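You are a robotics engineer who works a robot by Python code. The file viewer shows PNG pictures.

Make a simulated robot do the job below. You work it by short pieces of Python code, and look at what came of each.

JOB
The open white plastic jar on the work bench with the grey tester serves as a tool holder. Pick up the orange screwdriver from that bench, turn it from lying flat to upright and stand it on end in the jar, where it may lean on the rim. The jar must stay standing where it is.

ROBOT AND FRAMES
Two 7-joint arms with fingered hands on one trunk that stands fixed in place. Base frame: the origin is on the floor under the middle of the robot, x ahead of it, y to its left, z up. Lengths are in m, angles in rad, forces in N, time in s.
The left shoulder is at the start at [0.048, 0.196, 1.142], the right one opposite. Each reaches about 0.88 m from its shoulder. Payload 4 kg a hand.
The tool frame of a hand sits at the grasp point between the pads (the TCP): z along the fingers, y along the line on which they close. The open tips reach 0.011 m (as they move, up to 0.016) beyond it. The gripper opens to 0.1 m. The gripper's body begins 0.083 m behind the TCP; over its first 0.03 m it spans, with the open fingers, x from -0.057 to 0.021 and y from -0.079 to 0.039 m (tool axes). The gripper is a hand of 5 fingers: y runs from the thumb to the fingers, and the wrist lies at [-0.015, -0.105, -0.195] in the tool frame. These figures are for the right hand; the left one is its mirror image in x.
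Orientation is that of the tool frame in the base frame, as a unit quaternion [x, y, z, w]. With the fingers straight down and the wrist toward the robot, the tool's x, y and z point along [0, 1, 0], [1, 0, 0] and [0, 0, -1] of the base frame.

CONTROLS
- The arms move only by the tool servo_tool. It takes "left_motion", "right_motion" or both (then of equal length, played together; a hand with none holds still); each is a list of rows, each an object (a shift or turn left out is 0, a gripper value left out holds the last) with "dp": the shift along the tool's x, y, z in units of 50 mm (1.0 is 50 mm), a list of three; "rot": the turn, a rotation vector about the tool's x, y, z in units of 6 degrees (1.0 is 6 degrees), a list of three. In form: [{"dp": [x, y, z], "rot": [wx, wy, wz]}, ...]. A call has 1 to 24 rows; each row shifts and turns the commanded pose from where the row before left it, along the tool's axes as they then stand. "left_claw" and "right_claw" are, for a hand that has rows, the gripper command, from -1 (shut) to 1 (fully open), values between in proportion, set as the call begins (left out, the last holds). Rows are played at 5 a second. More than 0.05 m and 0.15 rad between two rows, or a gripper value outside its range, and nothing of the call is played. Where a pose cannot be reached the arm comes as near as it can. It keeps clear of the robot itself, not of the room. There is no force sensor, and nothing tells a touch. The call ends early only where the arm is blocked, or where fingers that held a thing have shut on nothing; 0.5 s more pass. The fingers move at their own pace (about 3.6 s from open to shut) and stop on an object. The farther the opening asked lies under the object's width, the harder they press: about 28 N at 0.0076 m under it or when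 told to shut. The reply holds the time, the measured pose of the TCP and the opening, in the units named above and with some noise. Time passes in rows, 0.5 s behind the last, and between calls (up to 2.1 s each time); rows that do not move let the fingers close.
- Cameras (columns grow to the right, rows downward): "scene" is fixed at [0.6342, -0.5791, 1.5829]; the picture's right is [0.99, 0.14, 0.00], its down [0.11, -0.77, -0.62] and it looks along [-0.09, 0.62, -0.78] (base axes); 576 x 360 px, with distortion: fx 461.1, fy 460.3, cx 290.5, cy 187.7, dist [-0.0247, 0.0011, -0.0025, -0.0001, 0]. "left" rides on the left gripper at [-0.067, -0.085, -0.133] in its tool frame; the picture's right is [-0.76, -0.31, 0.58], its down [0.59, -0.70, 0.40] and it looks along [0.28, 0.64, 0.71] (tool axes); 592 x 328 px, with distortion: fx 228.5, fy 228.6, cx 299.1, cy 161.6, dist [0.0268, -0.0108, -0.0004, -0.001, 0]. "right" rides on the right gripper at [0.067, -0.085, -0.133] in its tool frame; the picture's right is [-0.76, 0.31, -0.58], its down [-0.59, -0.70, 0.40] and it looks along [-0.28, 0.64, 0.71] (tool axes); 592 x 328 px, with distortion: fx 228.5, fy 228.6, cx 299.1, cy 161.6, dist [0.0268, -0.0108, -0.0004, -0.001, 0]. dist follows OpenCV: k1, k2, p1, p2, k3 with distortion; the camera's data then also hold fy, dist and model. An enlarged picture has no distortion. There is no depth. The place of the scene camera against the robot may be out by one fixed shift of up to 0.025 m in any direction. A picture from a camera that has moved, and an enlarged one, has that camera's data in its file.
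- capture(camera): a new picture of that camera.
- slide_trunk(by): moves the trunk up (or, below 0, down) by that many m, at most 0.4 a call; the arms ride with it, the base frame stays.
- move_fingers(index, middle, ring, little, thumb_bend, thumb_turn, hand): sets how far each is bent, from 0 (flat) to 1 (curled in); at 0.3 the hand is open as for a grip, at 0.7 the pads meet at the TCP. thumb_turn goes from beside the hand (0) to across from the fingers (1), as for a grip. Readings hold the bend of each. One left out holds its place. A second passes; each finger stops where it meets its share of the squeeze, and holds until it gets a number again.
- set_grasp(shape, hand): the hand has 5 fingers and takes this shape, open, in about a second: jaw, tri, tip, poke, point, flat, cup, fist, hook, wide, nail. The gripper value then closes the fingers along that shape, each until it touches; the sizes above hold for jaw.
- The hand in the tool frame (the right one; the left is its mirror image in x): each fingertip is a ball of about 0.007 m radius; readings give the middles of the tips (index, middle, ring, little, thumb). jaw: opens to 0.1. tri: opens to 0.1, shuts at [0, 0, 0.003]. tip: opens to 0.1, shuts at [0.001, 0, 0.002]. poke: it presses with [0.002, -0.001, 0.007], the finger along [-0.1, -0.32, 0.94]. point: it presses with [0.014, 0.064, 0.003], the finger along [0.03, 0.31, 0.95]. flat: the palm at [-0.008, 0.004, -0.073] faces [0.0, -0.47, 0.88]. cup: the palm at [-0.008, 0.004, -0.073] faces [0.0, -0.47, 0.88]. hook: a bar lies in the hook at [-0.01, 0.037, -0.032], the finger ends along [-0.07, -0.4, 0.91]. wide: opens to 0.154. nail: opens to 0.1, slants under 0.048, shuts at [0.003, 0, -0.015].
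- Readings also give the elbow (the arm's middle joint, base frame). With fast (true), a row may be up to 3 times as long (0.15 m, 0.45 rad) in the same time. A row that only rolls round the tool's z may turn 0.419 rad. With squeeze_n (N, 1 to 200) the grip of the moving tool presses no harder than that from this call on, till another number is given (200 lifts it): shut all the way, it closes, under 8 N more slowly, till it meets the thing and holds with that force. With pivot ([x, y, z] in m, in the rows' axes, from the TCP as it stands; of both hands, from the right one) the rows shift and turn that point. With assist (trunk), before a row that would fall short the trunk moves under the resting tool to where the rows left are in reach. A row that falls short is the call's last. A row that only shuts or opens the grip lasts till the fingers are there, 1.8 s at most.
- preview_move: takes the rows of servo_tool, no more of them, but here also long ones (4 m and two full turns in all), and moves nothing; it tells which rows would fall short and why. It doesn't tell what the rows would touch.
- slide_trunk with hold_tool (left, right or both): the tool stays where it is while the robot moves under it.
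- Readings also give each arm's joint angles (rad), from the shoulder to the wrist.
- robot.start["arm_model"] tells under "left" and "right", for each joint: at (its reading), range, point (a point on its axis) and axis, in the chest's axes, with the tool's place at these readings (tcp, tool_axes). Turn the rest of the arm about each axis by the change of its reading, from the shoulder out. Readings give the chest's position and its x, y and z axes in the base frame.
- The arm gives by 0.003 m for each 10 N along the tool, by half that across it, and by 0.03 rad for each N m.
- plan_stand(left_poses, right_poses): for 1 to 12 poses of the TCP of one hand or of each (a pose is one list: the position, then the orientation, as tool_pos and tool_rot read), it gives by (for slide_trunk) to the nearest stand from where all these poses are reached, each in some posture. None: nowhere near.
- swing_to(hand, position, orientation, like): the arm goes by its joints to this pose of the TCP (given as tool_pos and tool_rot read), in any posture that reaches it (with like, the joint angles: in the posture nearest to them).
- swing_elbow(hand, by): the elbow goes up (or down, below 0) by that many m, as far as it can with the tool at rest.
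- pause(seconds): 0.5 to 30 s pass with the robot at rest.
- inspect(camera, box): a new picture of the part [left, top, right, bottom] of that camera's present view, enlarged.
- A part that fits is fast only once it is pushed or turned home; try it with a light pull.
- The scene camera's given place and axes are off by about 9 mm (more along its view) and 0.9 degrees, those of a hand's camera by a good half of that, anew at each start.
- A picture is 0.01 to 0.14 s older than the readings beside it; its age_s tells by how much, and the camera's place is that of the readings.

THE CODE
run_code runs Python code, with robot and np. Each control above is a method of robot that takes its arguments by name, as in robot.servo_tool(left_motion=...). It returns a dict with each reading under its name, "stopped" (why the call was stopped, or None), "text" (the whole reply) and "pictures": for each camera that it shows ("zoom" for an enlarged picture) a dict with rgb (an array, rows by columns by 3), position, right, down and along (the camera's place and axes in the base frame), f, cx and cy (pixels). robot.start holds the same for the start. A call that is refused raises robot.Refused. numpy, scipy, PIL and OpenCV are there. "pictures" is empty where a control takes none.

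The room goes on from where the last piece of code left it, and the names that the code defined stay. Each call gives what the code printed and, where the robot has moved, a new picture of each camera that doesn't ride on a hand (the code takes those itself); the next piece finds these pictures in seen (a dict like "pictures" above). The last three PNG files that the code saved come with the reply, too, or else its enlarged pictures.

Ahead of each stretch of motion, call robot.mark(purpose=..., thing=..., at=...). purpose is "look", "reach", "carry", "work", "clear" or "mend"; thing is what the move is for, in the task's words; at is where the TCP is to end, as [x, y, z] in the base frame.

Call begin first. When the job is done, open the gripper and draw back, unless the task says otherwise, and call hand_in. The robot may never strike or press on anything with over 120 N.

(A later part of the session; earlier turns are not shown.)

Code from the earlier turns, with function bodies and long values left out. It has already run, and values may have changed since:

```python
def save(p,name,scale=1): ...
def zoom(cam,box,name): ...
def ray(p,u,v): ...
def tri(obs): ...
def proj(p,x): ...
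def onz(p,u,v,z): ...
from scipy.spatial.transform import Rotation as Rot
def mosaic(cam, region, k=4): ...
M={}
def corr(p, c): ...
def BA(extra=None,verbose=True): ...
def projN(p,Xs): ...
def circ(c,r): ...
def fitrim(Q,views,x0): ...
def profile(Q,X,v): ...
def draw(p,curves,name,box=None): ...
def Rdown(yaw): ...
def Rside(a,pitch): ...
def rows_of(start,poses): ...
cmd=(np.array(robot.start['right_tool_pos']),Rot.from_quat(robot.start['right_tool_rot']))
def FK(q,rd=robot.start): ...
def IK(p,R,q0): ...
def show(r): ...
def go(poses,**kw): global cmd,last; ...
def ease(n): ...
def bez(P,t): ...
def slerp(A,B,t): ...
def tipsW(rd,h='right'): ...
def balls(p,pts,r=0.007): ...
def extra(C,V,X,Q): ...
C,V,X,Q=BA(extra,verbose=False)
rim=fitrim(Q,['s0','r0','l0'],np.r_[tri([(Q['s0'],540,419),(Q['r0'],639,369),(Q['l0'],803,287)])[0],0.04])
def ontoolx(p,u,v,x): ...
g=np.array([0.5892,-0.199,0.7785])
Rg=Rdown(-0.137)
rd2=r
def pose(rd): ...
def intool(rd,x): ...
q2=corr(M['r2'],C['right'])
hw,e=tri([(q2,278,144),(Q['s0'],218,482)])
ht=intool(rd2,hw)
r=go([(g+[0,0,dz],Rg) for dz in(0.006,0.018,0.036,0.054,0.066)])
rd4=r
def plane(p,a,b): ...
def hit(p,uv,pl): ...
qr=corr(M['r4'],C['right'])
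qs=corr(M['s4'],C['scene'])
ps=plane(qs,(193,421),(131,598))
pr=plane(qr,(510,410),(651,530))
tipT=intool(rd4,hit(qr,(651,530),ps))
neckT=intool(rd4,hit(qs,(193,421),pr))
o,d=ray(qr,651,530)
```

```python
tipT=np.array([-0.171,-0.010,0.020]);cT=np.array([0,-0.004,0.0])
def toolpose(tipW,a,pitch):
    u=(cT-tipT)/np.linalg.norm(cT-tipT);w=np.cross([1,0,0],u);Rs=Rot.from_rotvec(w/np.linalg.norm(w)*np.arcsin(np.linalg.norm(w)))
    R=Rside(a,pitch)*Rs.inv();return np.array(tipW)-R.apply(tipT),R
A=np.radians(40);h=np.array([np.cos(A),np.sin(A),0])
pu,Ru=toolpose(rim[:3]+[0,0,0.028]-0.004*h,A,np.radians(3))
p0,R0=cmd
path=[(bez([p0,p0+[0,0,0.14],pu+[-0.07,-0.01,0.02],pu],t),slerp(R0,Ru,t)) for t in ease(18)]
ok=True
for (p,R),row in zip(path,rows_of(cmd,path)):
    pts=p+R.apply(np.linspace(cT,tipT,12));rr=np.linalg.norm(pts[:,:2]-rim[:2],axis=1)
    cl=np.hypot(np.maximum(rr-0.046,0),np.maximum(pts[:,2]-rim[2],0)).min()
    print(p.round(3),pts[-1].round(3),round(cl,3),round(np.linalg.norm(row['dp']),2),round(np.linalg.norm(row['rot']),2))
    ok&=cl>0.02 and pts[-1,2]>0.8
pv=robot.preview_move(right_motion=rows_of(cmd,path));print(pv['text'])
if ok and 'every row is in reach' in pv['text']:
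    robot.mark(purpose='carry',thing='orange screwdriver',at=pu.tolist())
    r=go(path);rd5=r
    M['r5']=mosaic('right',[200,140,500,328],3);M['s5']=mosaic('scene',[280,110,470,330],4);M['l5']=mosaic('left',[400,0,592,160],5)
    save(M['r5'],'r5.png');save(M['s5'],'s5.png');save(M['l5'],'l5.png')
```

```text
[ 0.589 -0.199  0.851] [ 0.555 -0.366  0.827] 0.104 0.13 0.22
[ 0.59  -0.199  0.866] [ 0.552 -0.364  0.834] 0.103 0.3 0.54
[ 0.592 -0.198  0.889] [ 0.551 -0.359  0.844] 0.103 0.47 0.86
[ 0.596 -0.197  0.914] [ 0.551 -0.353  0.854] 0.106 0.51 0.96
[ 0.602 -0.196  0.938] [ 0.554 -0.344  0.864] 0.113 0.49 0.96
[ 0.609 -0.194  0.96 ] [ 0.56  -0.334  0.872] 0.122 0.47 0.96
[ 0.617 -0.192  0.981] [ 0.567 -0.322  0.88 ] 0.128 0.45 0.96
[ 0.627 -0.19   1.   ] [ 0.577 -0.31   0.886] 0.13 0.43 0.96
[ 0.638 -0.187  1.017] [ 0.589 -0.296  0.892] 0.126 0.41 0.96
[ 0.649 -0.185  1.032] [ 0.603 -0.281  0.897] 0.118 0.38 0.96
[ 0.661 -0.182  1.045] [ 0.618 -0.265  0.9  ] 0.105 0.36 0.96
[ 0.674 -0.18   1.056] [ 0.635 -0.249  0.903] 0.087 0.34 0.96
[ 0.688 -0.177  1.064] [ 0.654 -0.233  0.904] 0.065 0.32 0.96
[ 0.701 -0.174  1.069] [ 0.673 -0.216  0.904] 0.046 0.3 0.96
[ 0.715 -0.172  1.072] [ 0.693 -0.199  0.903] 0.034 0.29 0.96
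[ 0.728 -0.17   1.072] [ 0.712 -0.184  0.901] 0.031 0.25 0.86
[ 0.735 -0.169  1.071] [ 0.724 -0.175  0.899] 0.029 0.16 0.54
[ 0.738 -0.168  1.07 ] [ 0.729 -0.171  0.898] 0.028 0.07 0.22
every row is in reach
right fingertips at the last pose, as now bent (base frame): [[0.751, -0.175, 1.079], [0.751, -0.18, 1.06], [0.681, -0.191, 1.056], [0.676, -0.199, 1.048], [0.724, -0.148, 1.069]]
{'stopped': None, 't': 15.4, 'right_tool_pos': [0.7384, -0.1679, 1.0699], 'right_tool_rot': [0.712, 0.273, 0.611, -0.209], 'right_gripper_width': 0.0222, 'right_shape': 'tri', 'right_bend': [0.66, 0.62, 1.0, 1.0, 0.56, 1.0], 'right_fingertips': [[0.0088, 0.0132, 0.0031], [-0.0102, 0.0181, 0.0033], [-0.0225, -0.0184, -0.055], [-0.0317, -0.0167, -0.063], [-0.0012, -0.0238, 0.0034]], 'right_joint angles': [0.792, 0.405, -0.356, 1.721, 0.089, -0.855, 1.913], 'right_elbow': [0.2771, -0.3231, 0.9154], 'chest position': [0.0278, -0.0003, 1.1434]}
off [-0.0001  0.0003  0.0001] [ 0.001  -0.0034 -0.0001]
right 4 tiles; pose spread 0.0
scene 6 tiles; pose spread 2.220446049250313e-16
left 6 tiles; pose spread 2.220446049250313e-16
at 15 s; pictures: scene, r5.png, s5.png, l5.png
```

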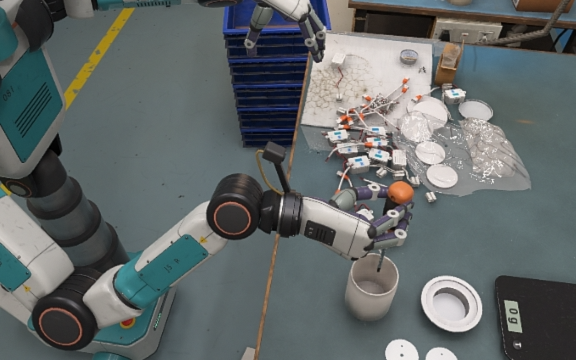

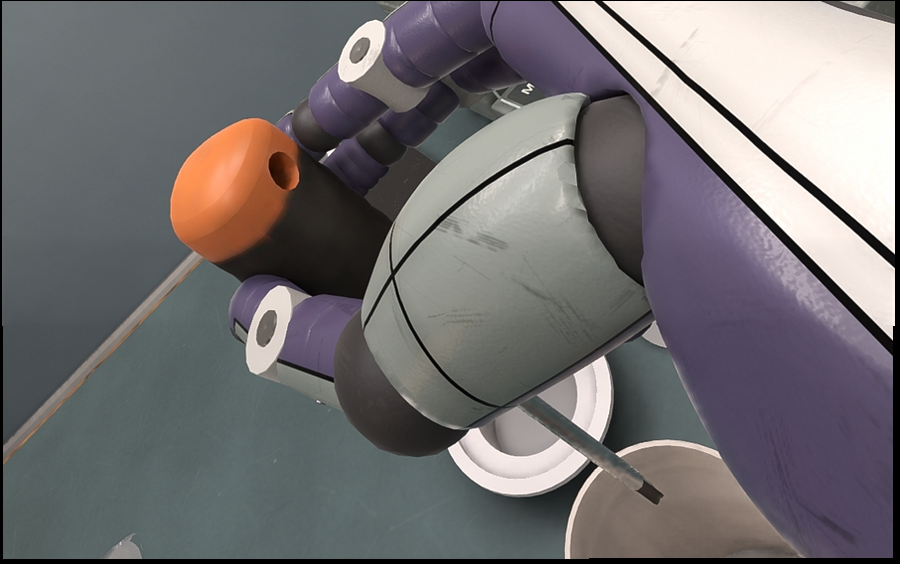

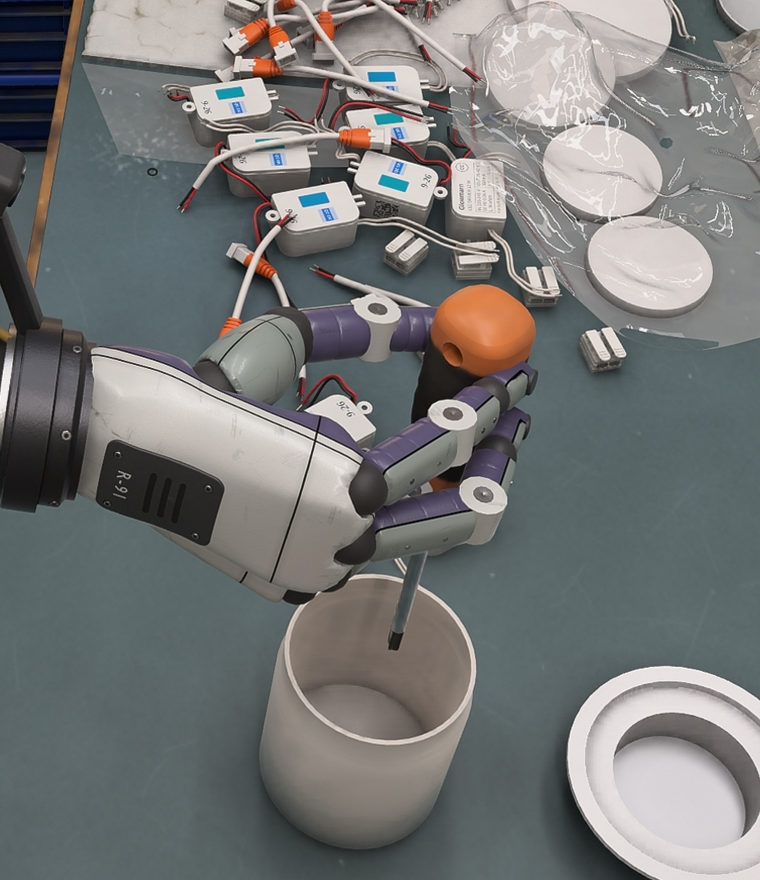

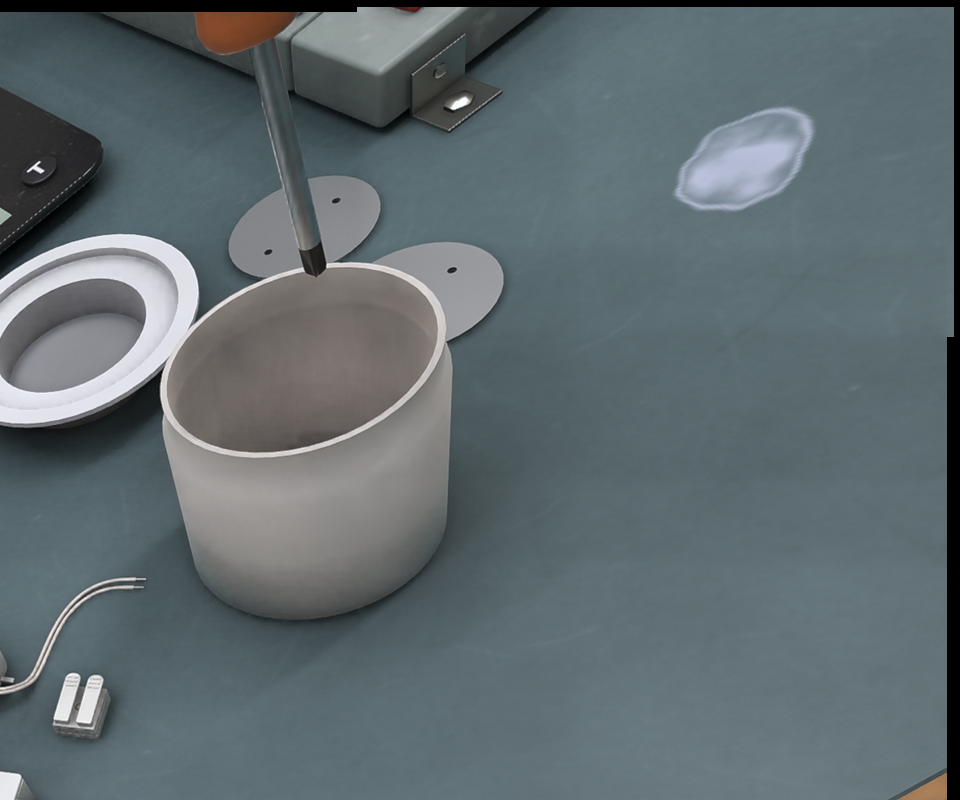

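```python
Q5={'r':corr(M['r5'],C['right']),'s':corr(M['s5'],C['scene']),'l':corr(M['l5'],C['left']+V['l0'])}
print('check left',proj(Q5['l'],X['d1b']),(452,270),proj(Q5['l'],X['d2b']),(336,200.5))
rim5=fitrim(Q5,['s','l'],rim.copy());print('rim',rim5,rim)
o=[(Q5['s'],393,649),(Q5['l'],316,273),(Q5['r'],660,500)]
tw,e=tri(o);print('tip',tw,e,intool(rd5,tw));tw2,e=tri(o[:2]);print('tip s+l',tw2,e,intool(rd5,tw2))
hw,e=tri([(Q5['s'],453,355),(Q5['r'],283,171)]);print('hole',hw,e,intool(rd5,hw),np.linalg.norm(hw-tw))
ew,e=tri([(Q5['s'],484,327),(Q5['r'],234,190)]);print('end',ew,e,intool(rd5,ew),np.linalg.norm(ew-tw))
N=np.array([plane(Q5['s'],(393,649),(419,556))[1],plane(Q5['l'],(316,273),(262,48))[1],plane(Q5['r'],(660,500),(528,402))[1]])
u=np.linalg.svd(N)[2][-1];u*=np.sign(u[2]);print('axis',u,(ew-tw)/np.linalg.norm(ew-tw),pose(rd5)[1].inv().apply(u))
# jar floor: far edge as seen by the scene camera
q=corr(M['s2'],C['scene'])
for z in(0.761,0.764,0.767,0.770,0.773):
    print(z,[round(float(np.linalg.norm(onz(q,*uv,z)[:2]-rim[:2])),4) for uv in[(610,214),(630,207),(655,205),(690,211),(720,226),(742,246),(754,264)]])
cs=[circ(rim[:3],rim[3]),circ([rim[0],rim[1],0.765],0.0415),circ([rim[0],rim[1],0.765],0.044)]
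draw(q,cs,'a.png',(520,40,860,440));draw(Q5['r'],cs,'b.png',(500,380,900,564));draw(Q5['l'],cs,'c.png',(120,230,520,660))
```

```text
check left [451.66317838 269.65889013] (452, 270) [335.8068346  200.36583397] (336, 200.5)
rim [ 0.73176934 -0.1683181   0.86998654  0.03979649] [ 0.73205565 -0.16841022  0.86965112  0.03982096]
tip [ 0.73400777 -0.18019484  0.89837888] [0.0005, 0.0007, 0.0011] [-0.17115931  0.00036761  0.01715534]
tip s+l [ 0.7338501  -0.17951717  0.89819301] [0.0002, 0.0002] [-0.17126824 -0.00025802  0.01749499]
hole [ 0.72551932 -0.17413243  1.09123529] [0.0007, 0.0007] [ 0.01887157 -0.00278403 -0.01720647] 0.19313829860666842
end [ 0.73551138 -0.16226451  1.0921648 ] [0.0014, 0.0014] [ 0.02240133 -0.00536212 -0.00229182] 0.19461948120584763
axis [0.01000072 0.08993659 0.99589728] [0.00772588 0.09213016 0.995717  ] [ 0.99467831 -0.02629241 -0.09961814]
0.761 [0.0417, 0.0423, 0.0424, 0.0427, 0.0426, 0.0422, 0.0415]
0.764 [0.0405, 0.0409, 0.0409, 0.0411, 0.041, 0.0408, 0.0403]
0.767 [0.0393, 0.0395, 0.0393, 0.0394, 0.0395, 0.0394, 0.0392]
0.77 [0.0382, 0.0381, 0.0378, 0.0378, 0.038, 0.0381, 0.0381]
0.773 [0.037, 0.0368, 0.0363, 0.0362, 0.0364, 0.0368, 0.037]
at 15 s; pictures: a.png, b.png, c.png
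```

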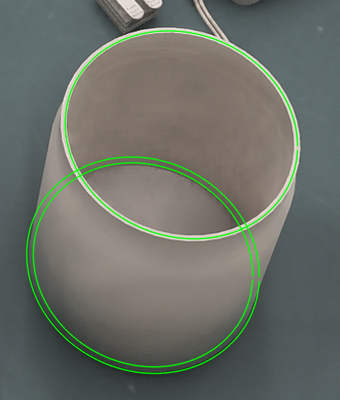

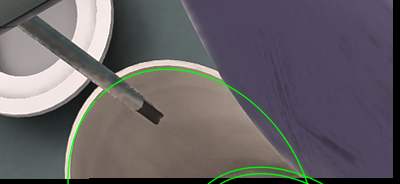

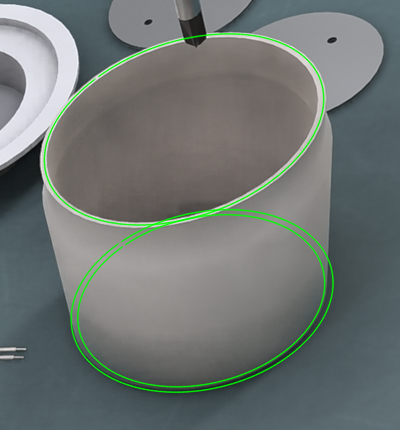

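```python
tipT=np.array([-0.1718,0.0,0.0174]);cT=tipT+0.172*np.array([0.9947,-0.0263,-0.0996])
jar=(rim+rim5)[:3]/2
tipF=np.array([jar[0],jar[1],0.7665])-0.0085*h
pf,Rf=toolpose(tipF,A,np.radians(17))
p0,R0=cmd;tip0=p0+R0.apply(tipT)
v=np.array([.3,.7,1,1,1,1,1,.85,.65,.45,.28,.15,.07]);ts=np.cumsum(v)/v.sum()
path=[]
for t in ts:
    R=slerp(R0,Rf,t**1.5);tp=tip0+(tipF-tip0)*t;path.append((tp-R.apply(tipT),R))
    u=R.apply(cT-tipT)/0.172;ss=np.arange(0,0.2,0.002);rad=np.interp(ss,[0,.1,.102,.108,.125,.15],[.003,.003,.011,.0137,.013,.0165])
    P_=tp+ss[:,None]*u;d=np.linalg.norm(P_[:,None]-circ(jar,0.0387)[None],axis=2).min(1)-rad
    print(tp.round(4),round(np.degrees(np.arccos(u[2])),1),round(d.min(),4))
pv=robot.preview_move(right_motion=rows_of(cmd,path));print(pv['text'])
if 'every row is in reach' in pv['text']:
    robot.mark(purpose='carry',thing='orange screwdriver',at=pf.tolist())
    r=go(path);rd6=r
    M['r6']=mosaic('right',[200,140,500,328],3);M['s6']=mosaic('scene',[300,190,470,330],5);M['l6']=mosaic('left',[380,0,550,140],5)
    save(M['r6'],'r6.png');save(M['s6'],'s6.png');save(M['l6'],'l6.png')
```

```text
[ 0.7331 -0.1801  0.893 ] 5.3 0.0325
[ 0.7324 -0.1796  0.8821] 5.6 0.0271
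[ 0.7315 -0.1788  0.8666] 6.3 0.0254
[ 0.7306 -0.178   0.8511] 7.2 0.0279
[ 0.7296 -0.1773  0.8356] 8.5 0.0308
[ 0.7287 -0.1765  0.82  ] 10.1 0.033
[ 0.7277 -0.1757  0.8045] 11.8 0.0293
[ 0.7269 -0.1751  0.7913] 13.5 0.02
[ 0.7263 -0.1746  0.7812] 14.9 0.0112
[ 0.7259 -0.1742  0.7743] 15.9 0.0057
[ 0.7256 -0.174   0.7699] 16.5 0.0032
[ 0.7255 -0.1739  0.7676] 16.8 0.002
[ 0.7254 -0.1738  0.7665] 17.0 0.0014
every row is in reach
right fingertips at the last pose, as now bent (base frame): [[0.779, -0.151, 0.939], [0.777, -0.158, 0.92], [0.708, -0.168, 0.932], [0.701, -0.176, 0.927], [0.753, -0.125, 0.93]]
{'stopped': None, 't': 18.3, 'right_tool_pos': [0.7661, -0.1432, 0.9318], 'right_tool_rot': [0.784, 0.276, 0.518, -0.199], 'right_gripper_width': 0.022, 'right_shape': 'tri', 'right_bend': [0.66, 0.62, 1.0, 1.0, 0.56, 1.0], 'right_fingertips': [[0.0079, 0.0135, 0.0029], [-0.0079, 0.0171, 0.0029], [-0.0225, -0.0184, -0.055], [-0.0317, -0.0167, -0.063], [-0.0012, -0.0238, 0.0034]], 'right_joint angles': [0.766, 0.33, -0.459, 1.475, 0.024, -0.819, 1.887], 'right_elbow': [0.2744, -0.2945, 0.9031], 'chest position': [0.0276, -0.0003, 1.1441]}
off [-0.0007  0.0018  0.0002] [ 0.003  -0.0014  0.0052]
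right 4 tiles; pose spread 0.0
scene 6 tiles; pose spread 2.220446049250313e-16
left 6 tiles; pose spread 1.1102230246251565e-16
at 18 s; pictures: scene, r6.png, s6.png, l6.png
```

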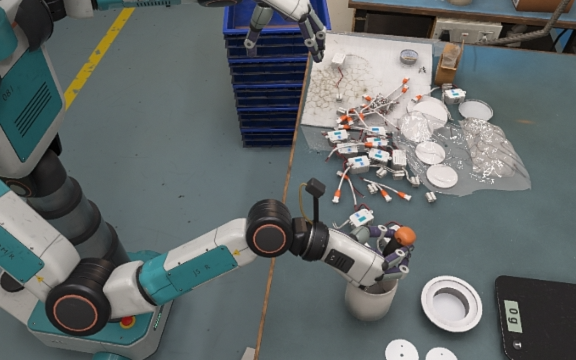

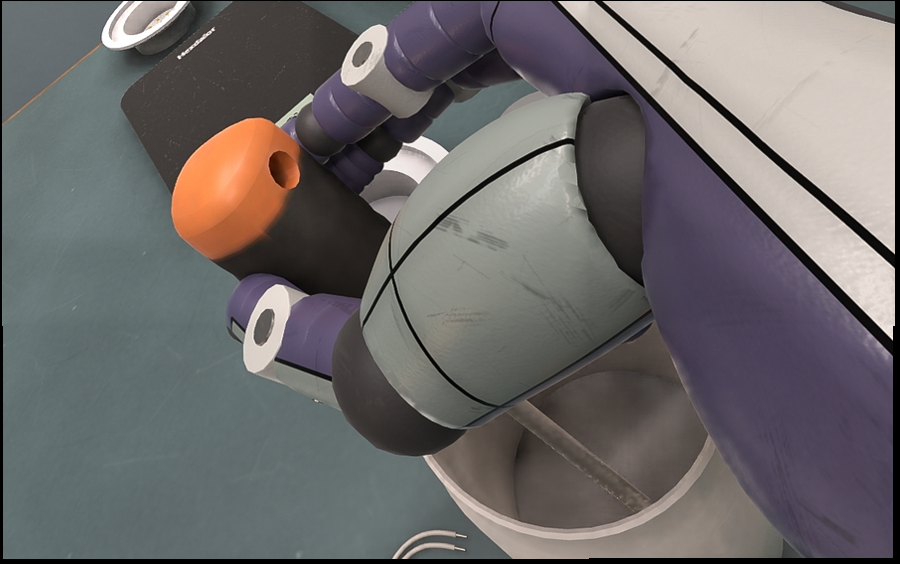

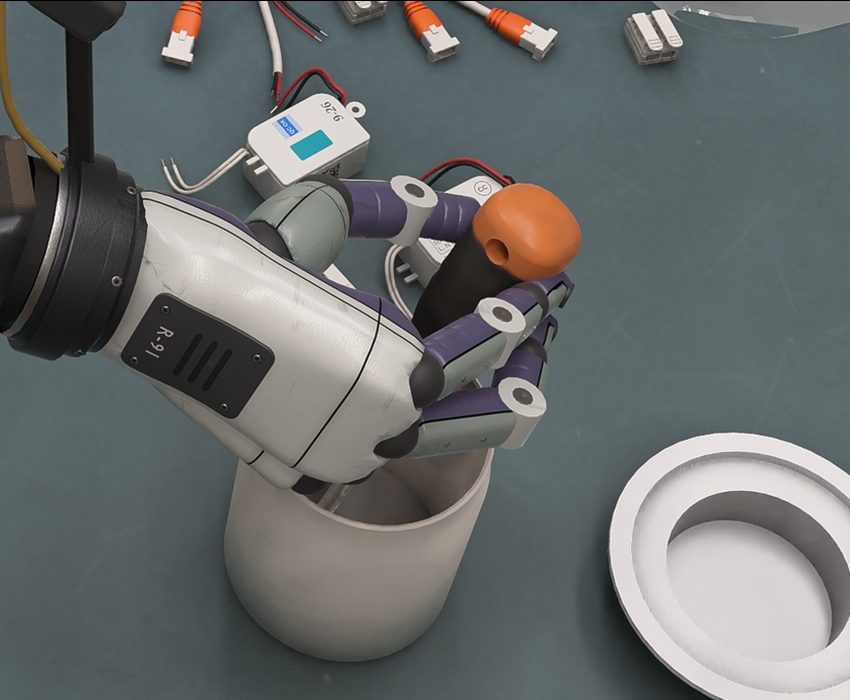

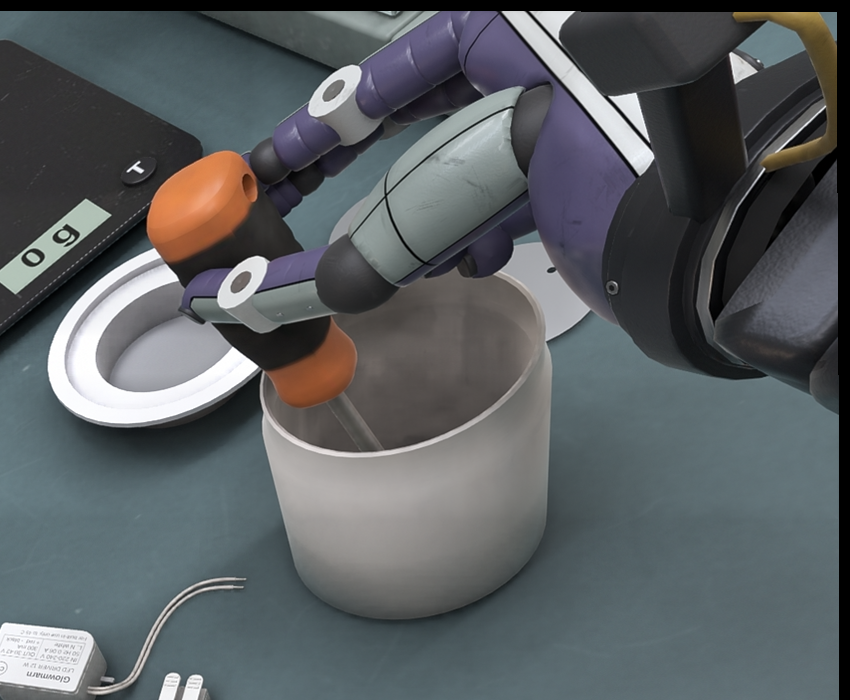

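```python
back=pf-0.13*h+np.array([0,0,0.11])
robot.mark(purpose='clear',thing='orange screwdriver',at=back.tolist())
r=go([cmd],right_claw=0.4);rd7=r
M['r7']=mosaic('right',[200,140,500,328],3);M['s7']=mosaic('scene',[300,190,470,330],5);M['l7']=mosaic('left',[380,0,550,140],5)
save(M['r7'],'r7.png');save(M['s7'],'s7.png');save(M['l7'],'l7.png')
```

```text
{'stopped': None, 't': 20.1, 'right_tool_pos': [0.7668, -0.1449, 0.9318], 'right_tool_rot': [0.785, 0.274, 0.519, -0.199], 'right_gripper_width': 0.067, 'right_shape': 'tri', 'right_bend': [0.43, 0.43, 0.94, 0.96, 0.42, 0.99], 'right_fingertips': [[0.0079, 0.0427, 0.0027], [-0.008, 0.0414, 0.0027], [-0.0233, -0.0162, -0.0411], [-0.0335, -0.0163, -0.0499], [0.0006, -0.0431, 0.0036]], 'right_joint angles': [0.764, 0.33, -0.459, 1.477, 0.023, -0.819, 1.887], 'right_elbow': [0.2734, -0.2961, 0.9022], 'chest position': [0.0275, -0.0003, 1.1441]}
off [-0.      0.0001  0.0002] [ 0.0052 -0.0012  0.0011]
right 4 tiles; pose spread 0.0
scene 6 tiles; pose spread 2.220446049250313e-16
left 6 tiles; pose spread 2.220446049250313e-16
at 20 s; pictures: scene, r7.png, s7.png, l7.png
```

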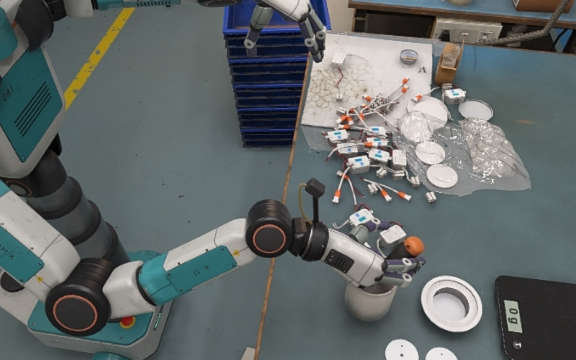

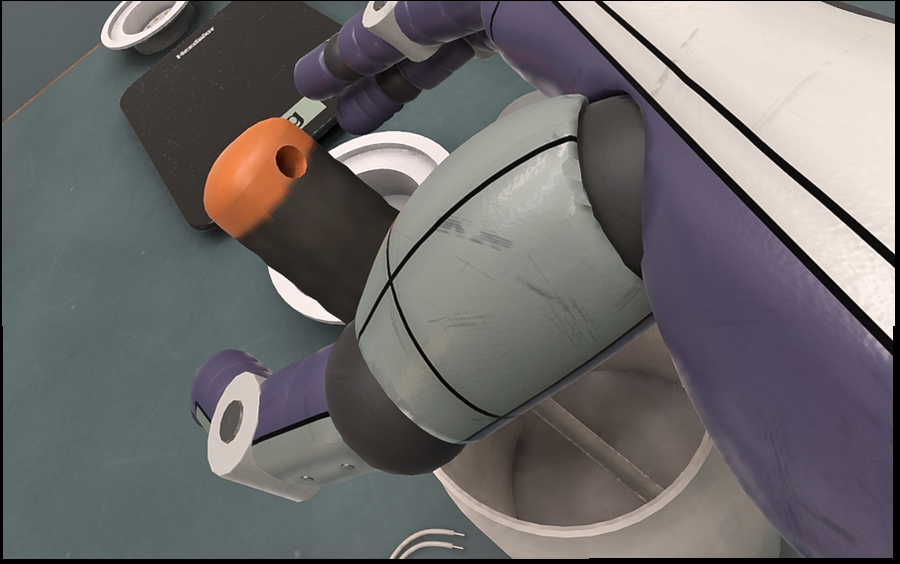

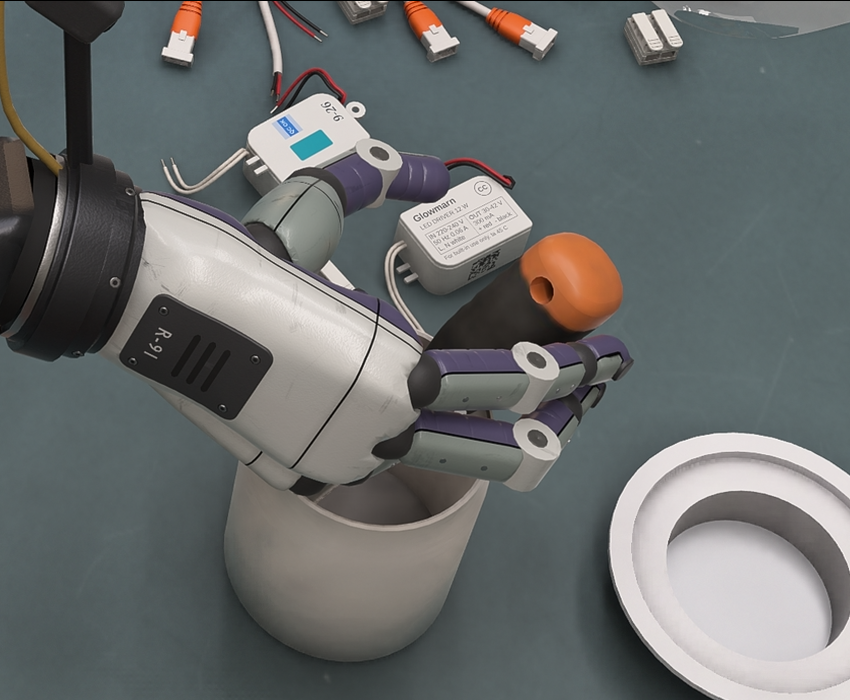

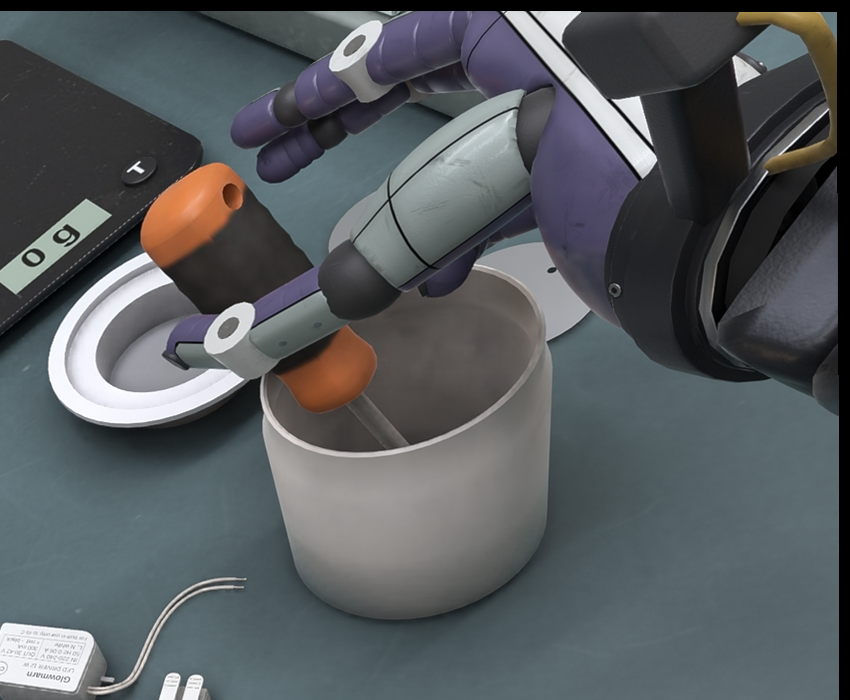

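```python
Q7={'r':corr(M['r7'],C['right']),'s':corr(M['s7'],C['scene']),'l':corr(M['l7'],C['left']+V['l0'])}
ew,e=tri([(Q7['s'],571,281),(Q7['r'],257,177),(Q7['l'],193,215)]);print('end',ew,e,intool(rd7,ew))
pl=[plane(Q7['l'],(355,402),(398,446)),plane(Q7['r'],(545,408),(652,492))]
nk=hit(Q7['l'],(355,402),plane(Q7['s'],(571,281),(322,497)));print('shaft point',nk,(nk-pl[1][0])@pl[1][1])
u=(ew-nk)/np.linalg.norm(ew-nk);tp=ew-0.1955*u
print('axis',u,'tilt',np.degrees(np.arccos(u[2])),'tip',tp,'from jar centre',np.linalg.norm(tp[:2]-jar[:2]))
print('tilt from height',np.degrees(np.arccos((ew[2]-0.7655)/0.1955)))
for c in tipsW(rd7):
    d=c-ew;print(round(np.linalg.norm(d-u*(d@u))-0.0235,4))
```

```text
end [ 0.78621575 -0.14244271  0.93252306] [0.0002, 0.0003, 0.0003] [0.00726145 0.01044547 0.01488946]
shaft point [ 0.74253273 -0.15938061  0.84757149] -6.424405775025044e-05
axis [0.45027187 0.17459095 0.87565589] tilt 28.87730414437594 tip [ 0.6981876  -0.17657524  0.76133233] from jar centre 0.03471009234897318
tilt from height 31.313336346229157
0.0108
0.011
0.0339
0.0408
0.0297
at 20 s; pictures: none, as the robot has not moved
```

```python
p0,R0=cmd;zt=R0.apply([0,0,1])
robot.mark(purpose='clear',thing='orange screwdriver',at=back.tolist())
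r=go([(bez([p0,p0-0.07*zt,back],t),R0) for t in ease(9)],right_claw=1);rd8=r
M['s8']=mosaic('scene',[240,170,576,360],4);M['l8']=mosaic('left',[380,0,550,140],5);M['r8']=mosaic('right',[150,140,450,328],3)
save(M['s8'],'s8.png');save(M['l8'],'l8.png');save(M['r8'],'r8.png')
```

```text
{'stopped': None, 't': 22.4, 'right_tool_pos': [0.6678, -0.2266, 1.0399], 'right_tool_rot': [0.785, 0.274, 0.519, -0.199], 'right_gripper_width': 0.0991, 'right_shape': 'tri', 'right_bend': [0.3, 0.3, 0.94, 0.96, 0.28, 0.98], 'right_fingertips': [[0.008, 0.0555, -0.0002], [-0.0091, 0.0572, 0.004], [-0.0233, -0.0162, -0.0411], [-0.033, -0.0146, -0.0486], [-0.0005, -0.0581, 0.0028]], 'right_joint angles': [0.679, 0.627, -0.286, 1.963, 0.319, -1.134, 1.84], 'right_elbow': [0.2278, -0.394, 0.9218], 'chest position': [0.0275, -0.0003, 1.1441]}
off [ 0.0006  0.002  -0.0017] [ 0.0052 -0.0012  0.0011]
scene 9 tiles; pose spread 2.220446049250313e-16
left 6 tiles; pose spread 2.220446049250313e-16
right 4 tiles; pose spread 0.0
at 22 s; pictures: scene, s8.png, l8.png, r8.png
```

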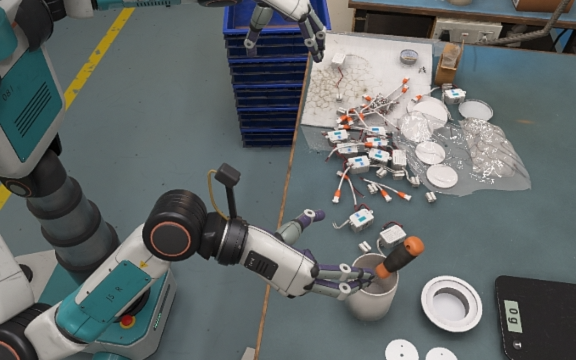

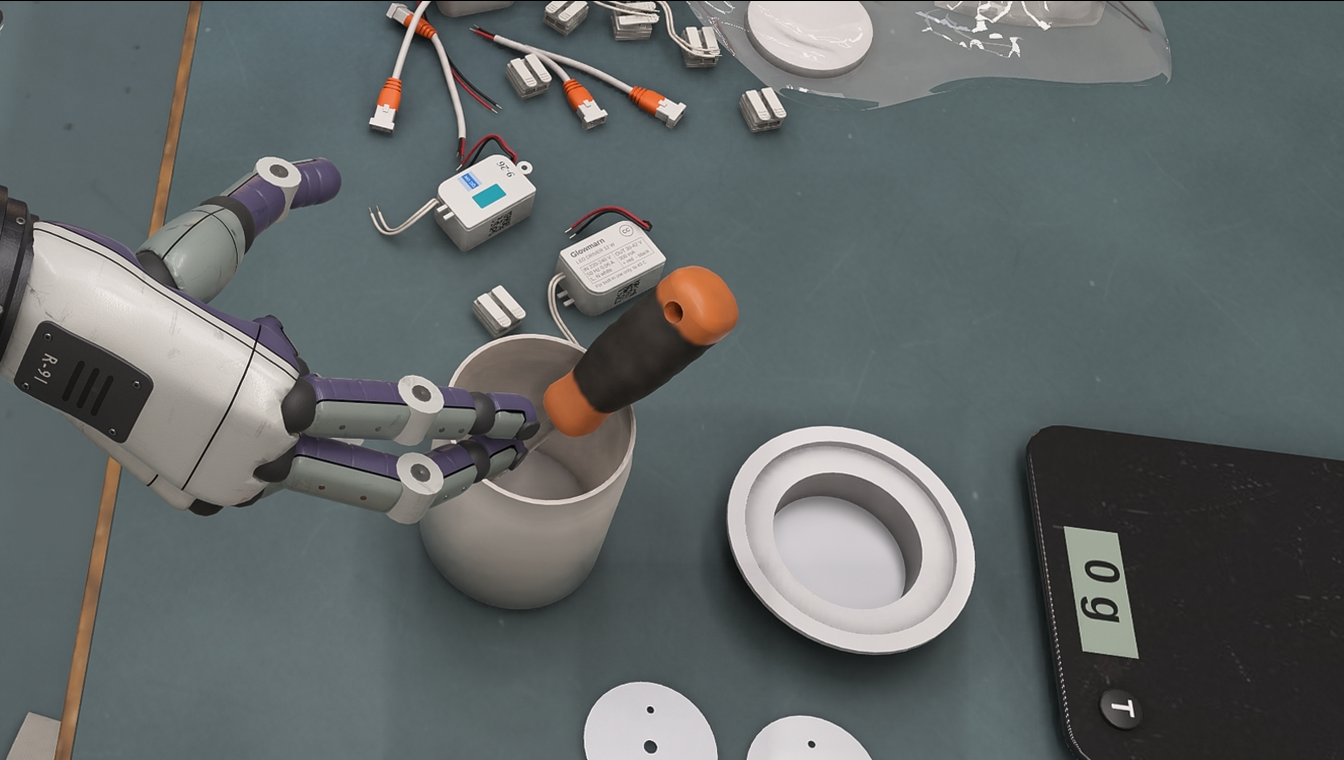

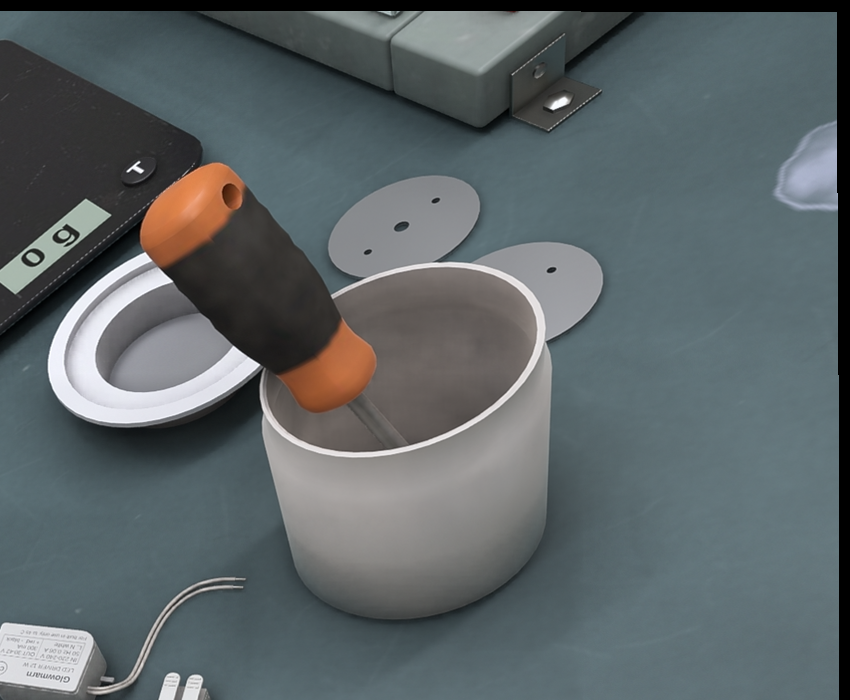

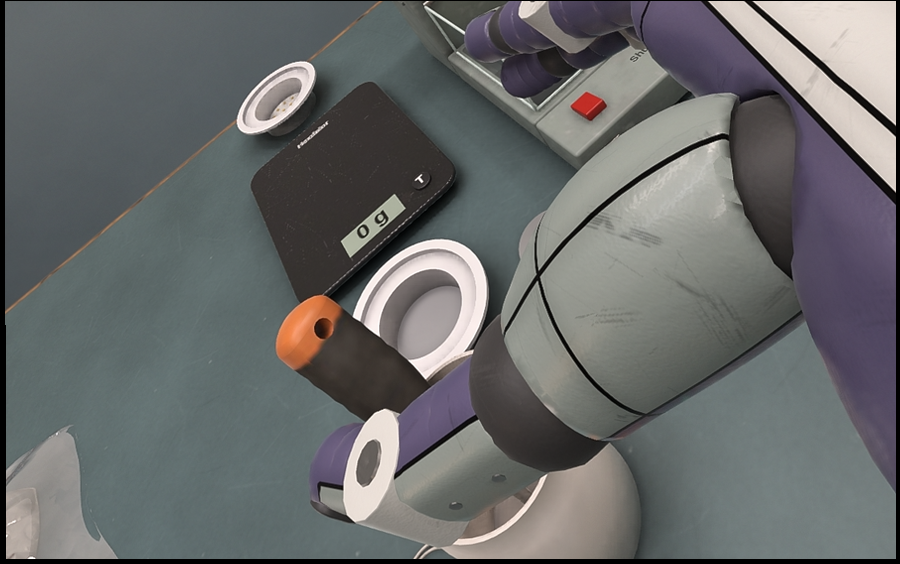

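Request:
hand_in()

```text
Handed in.
```

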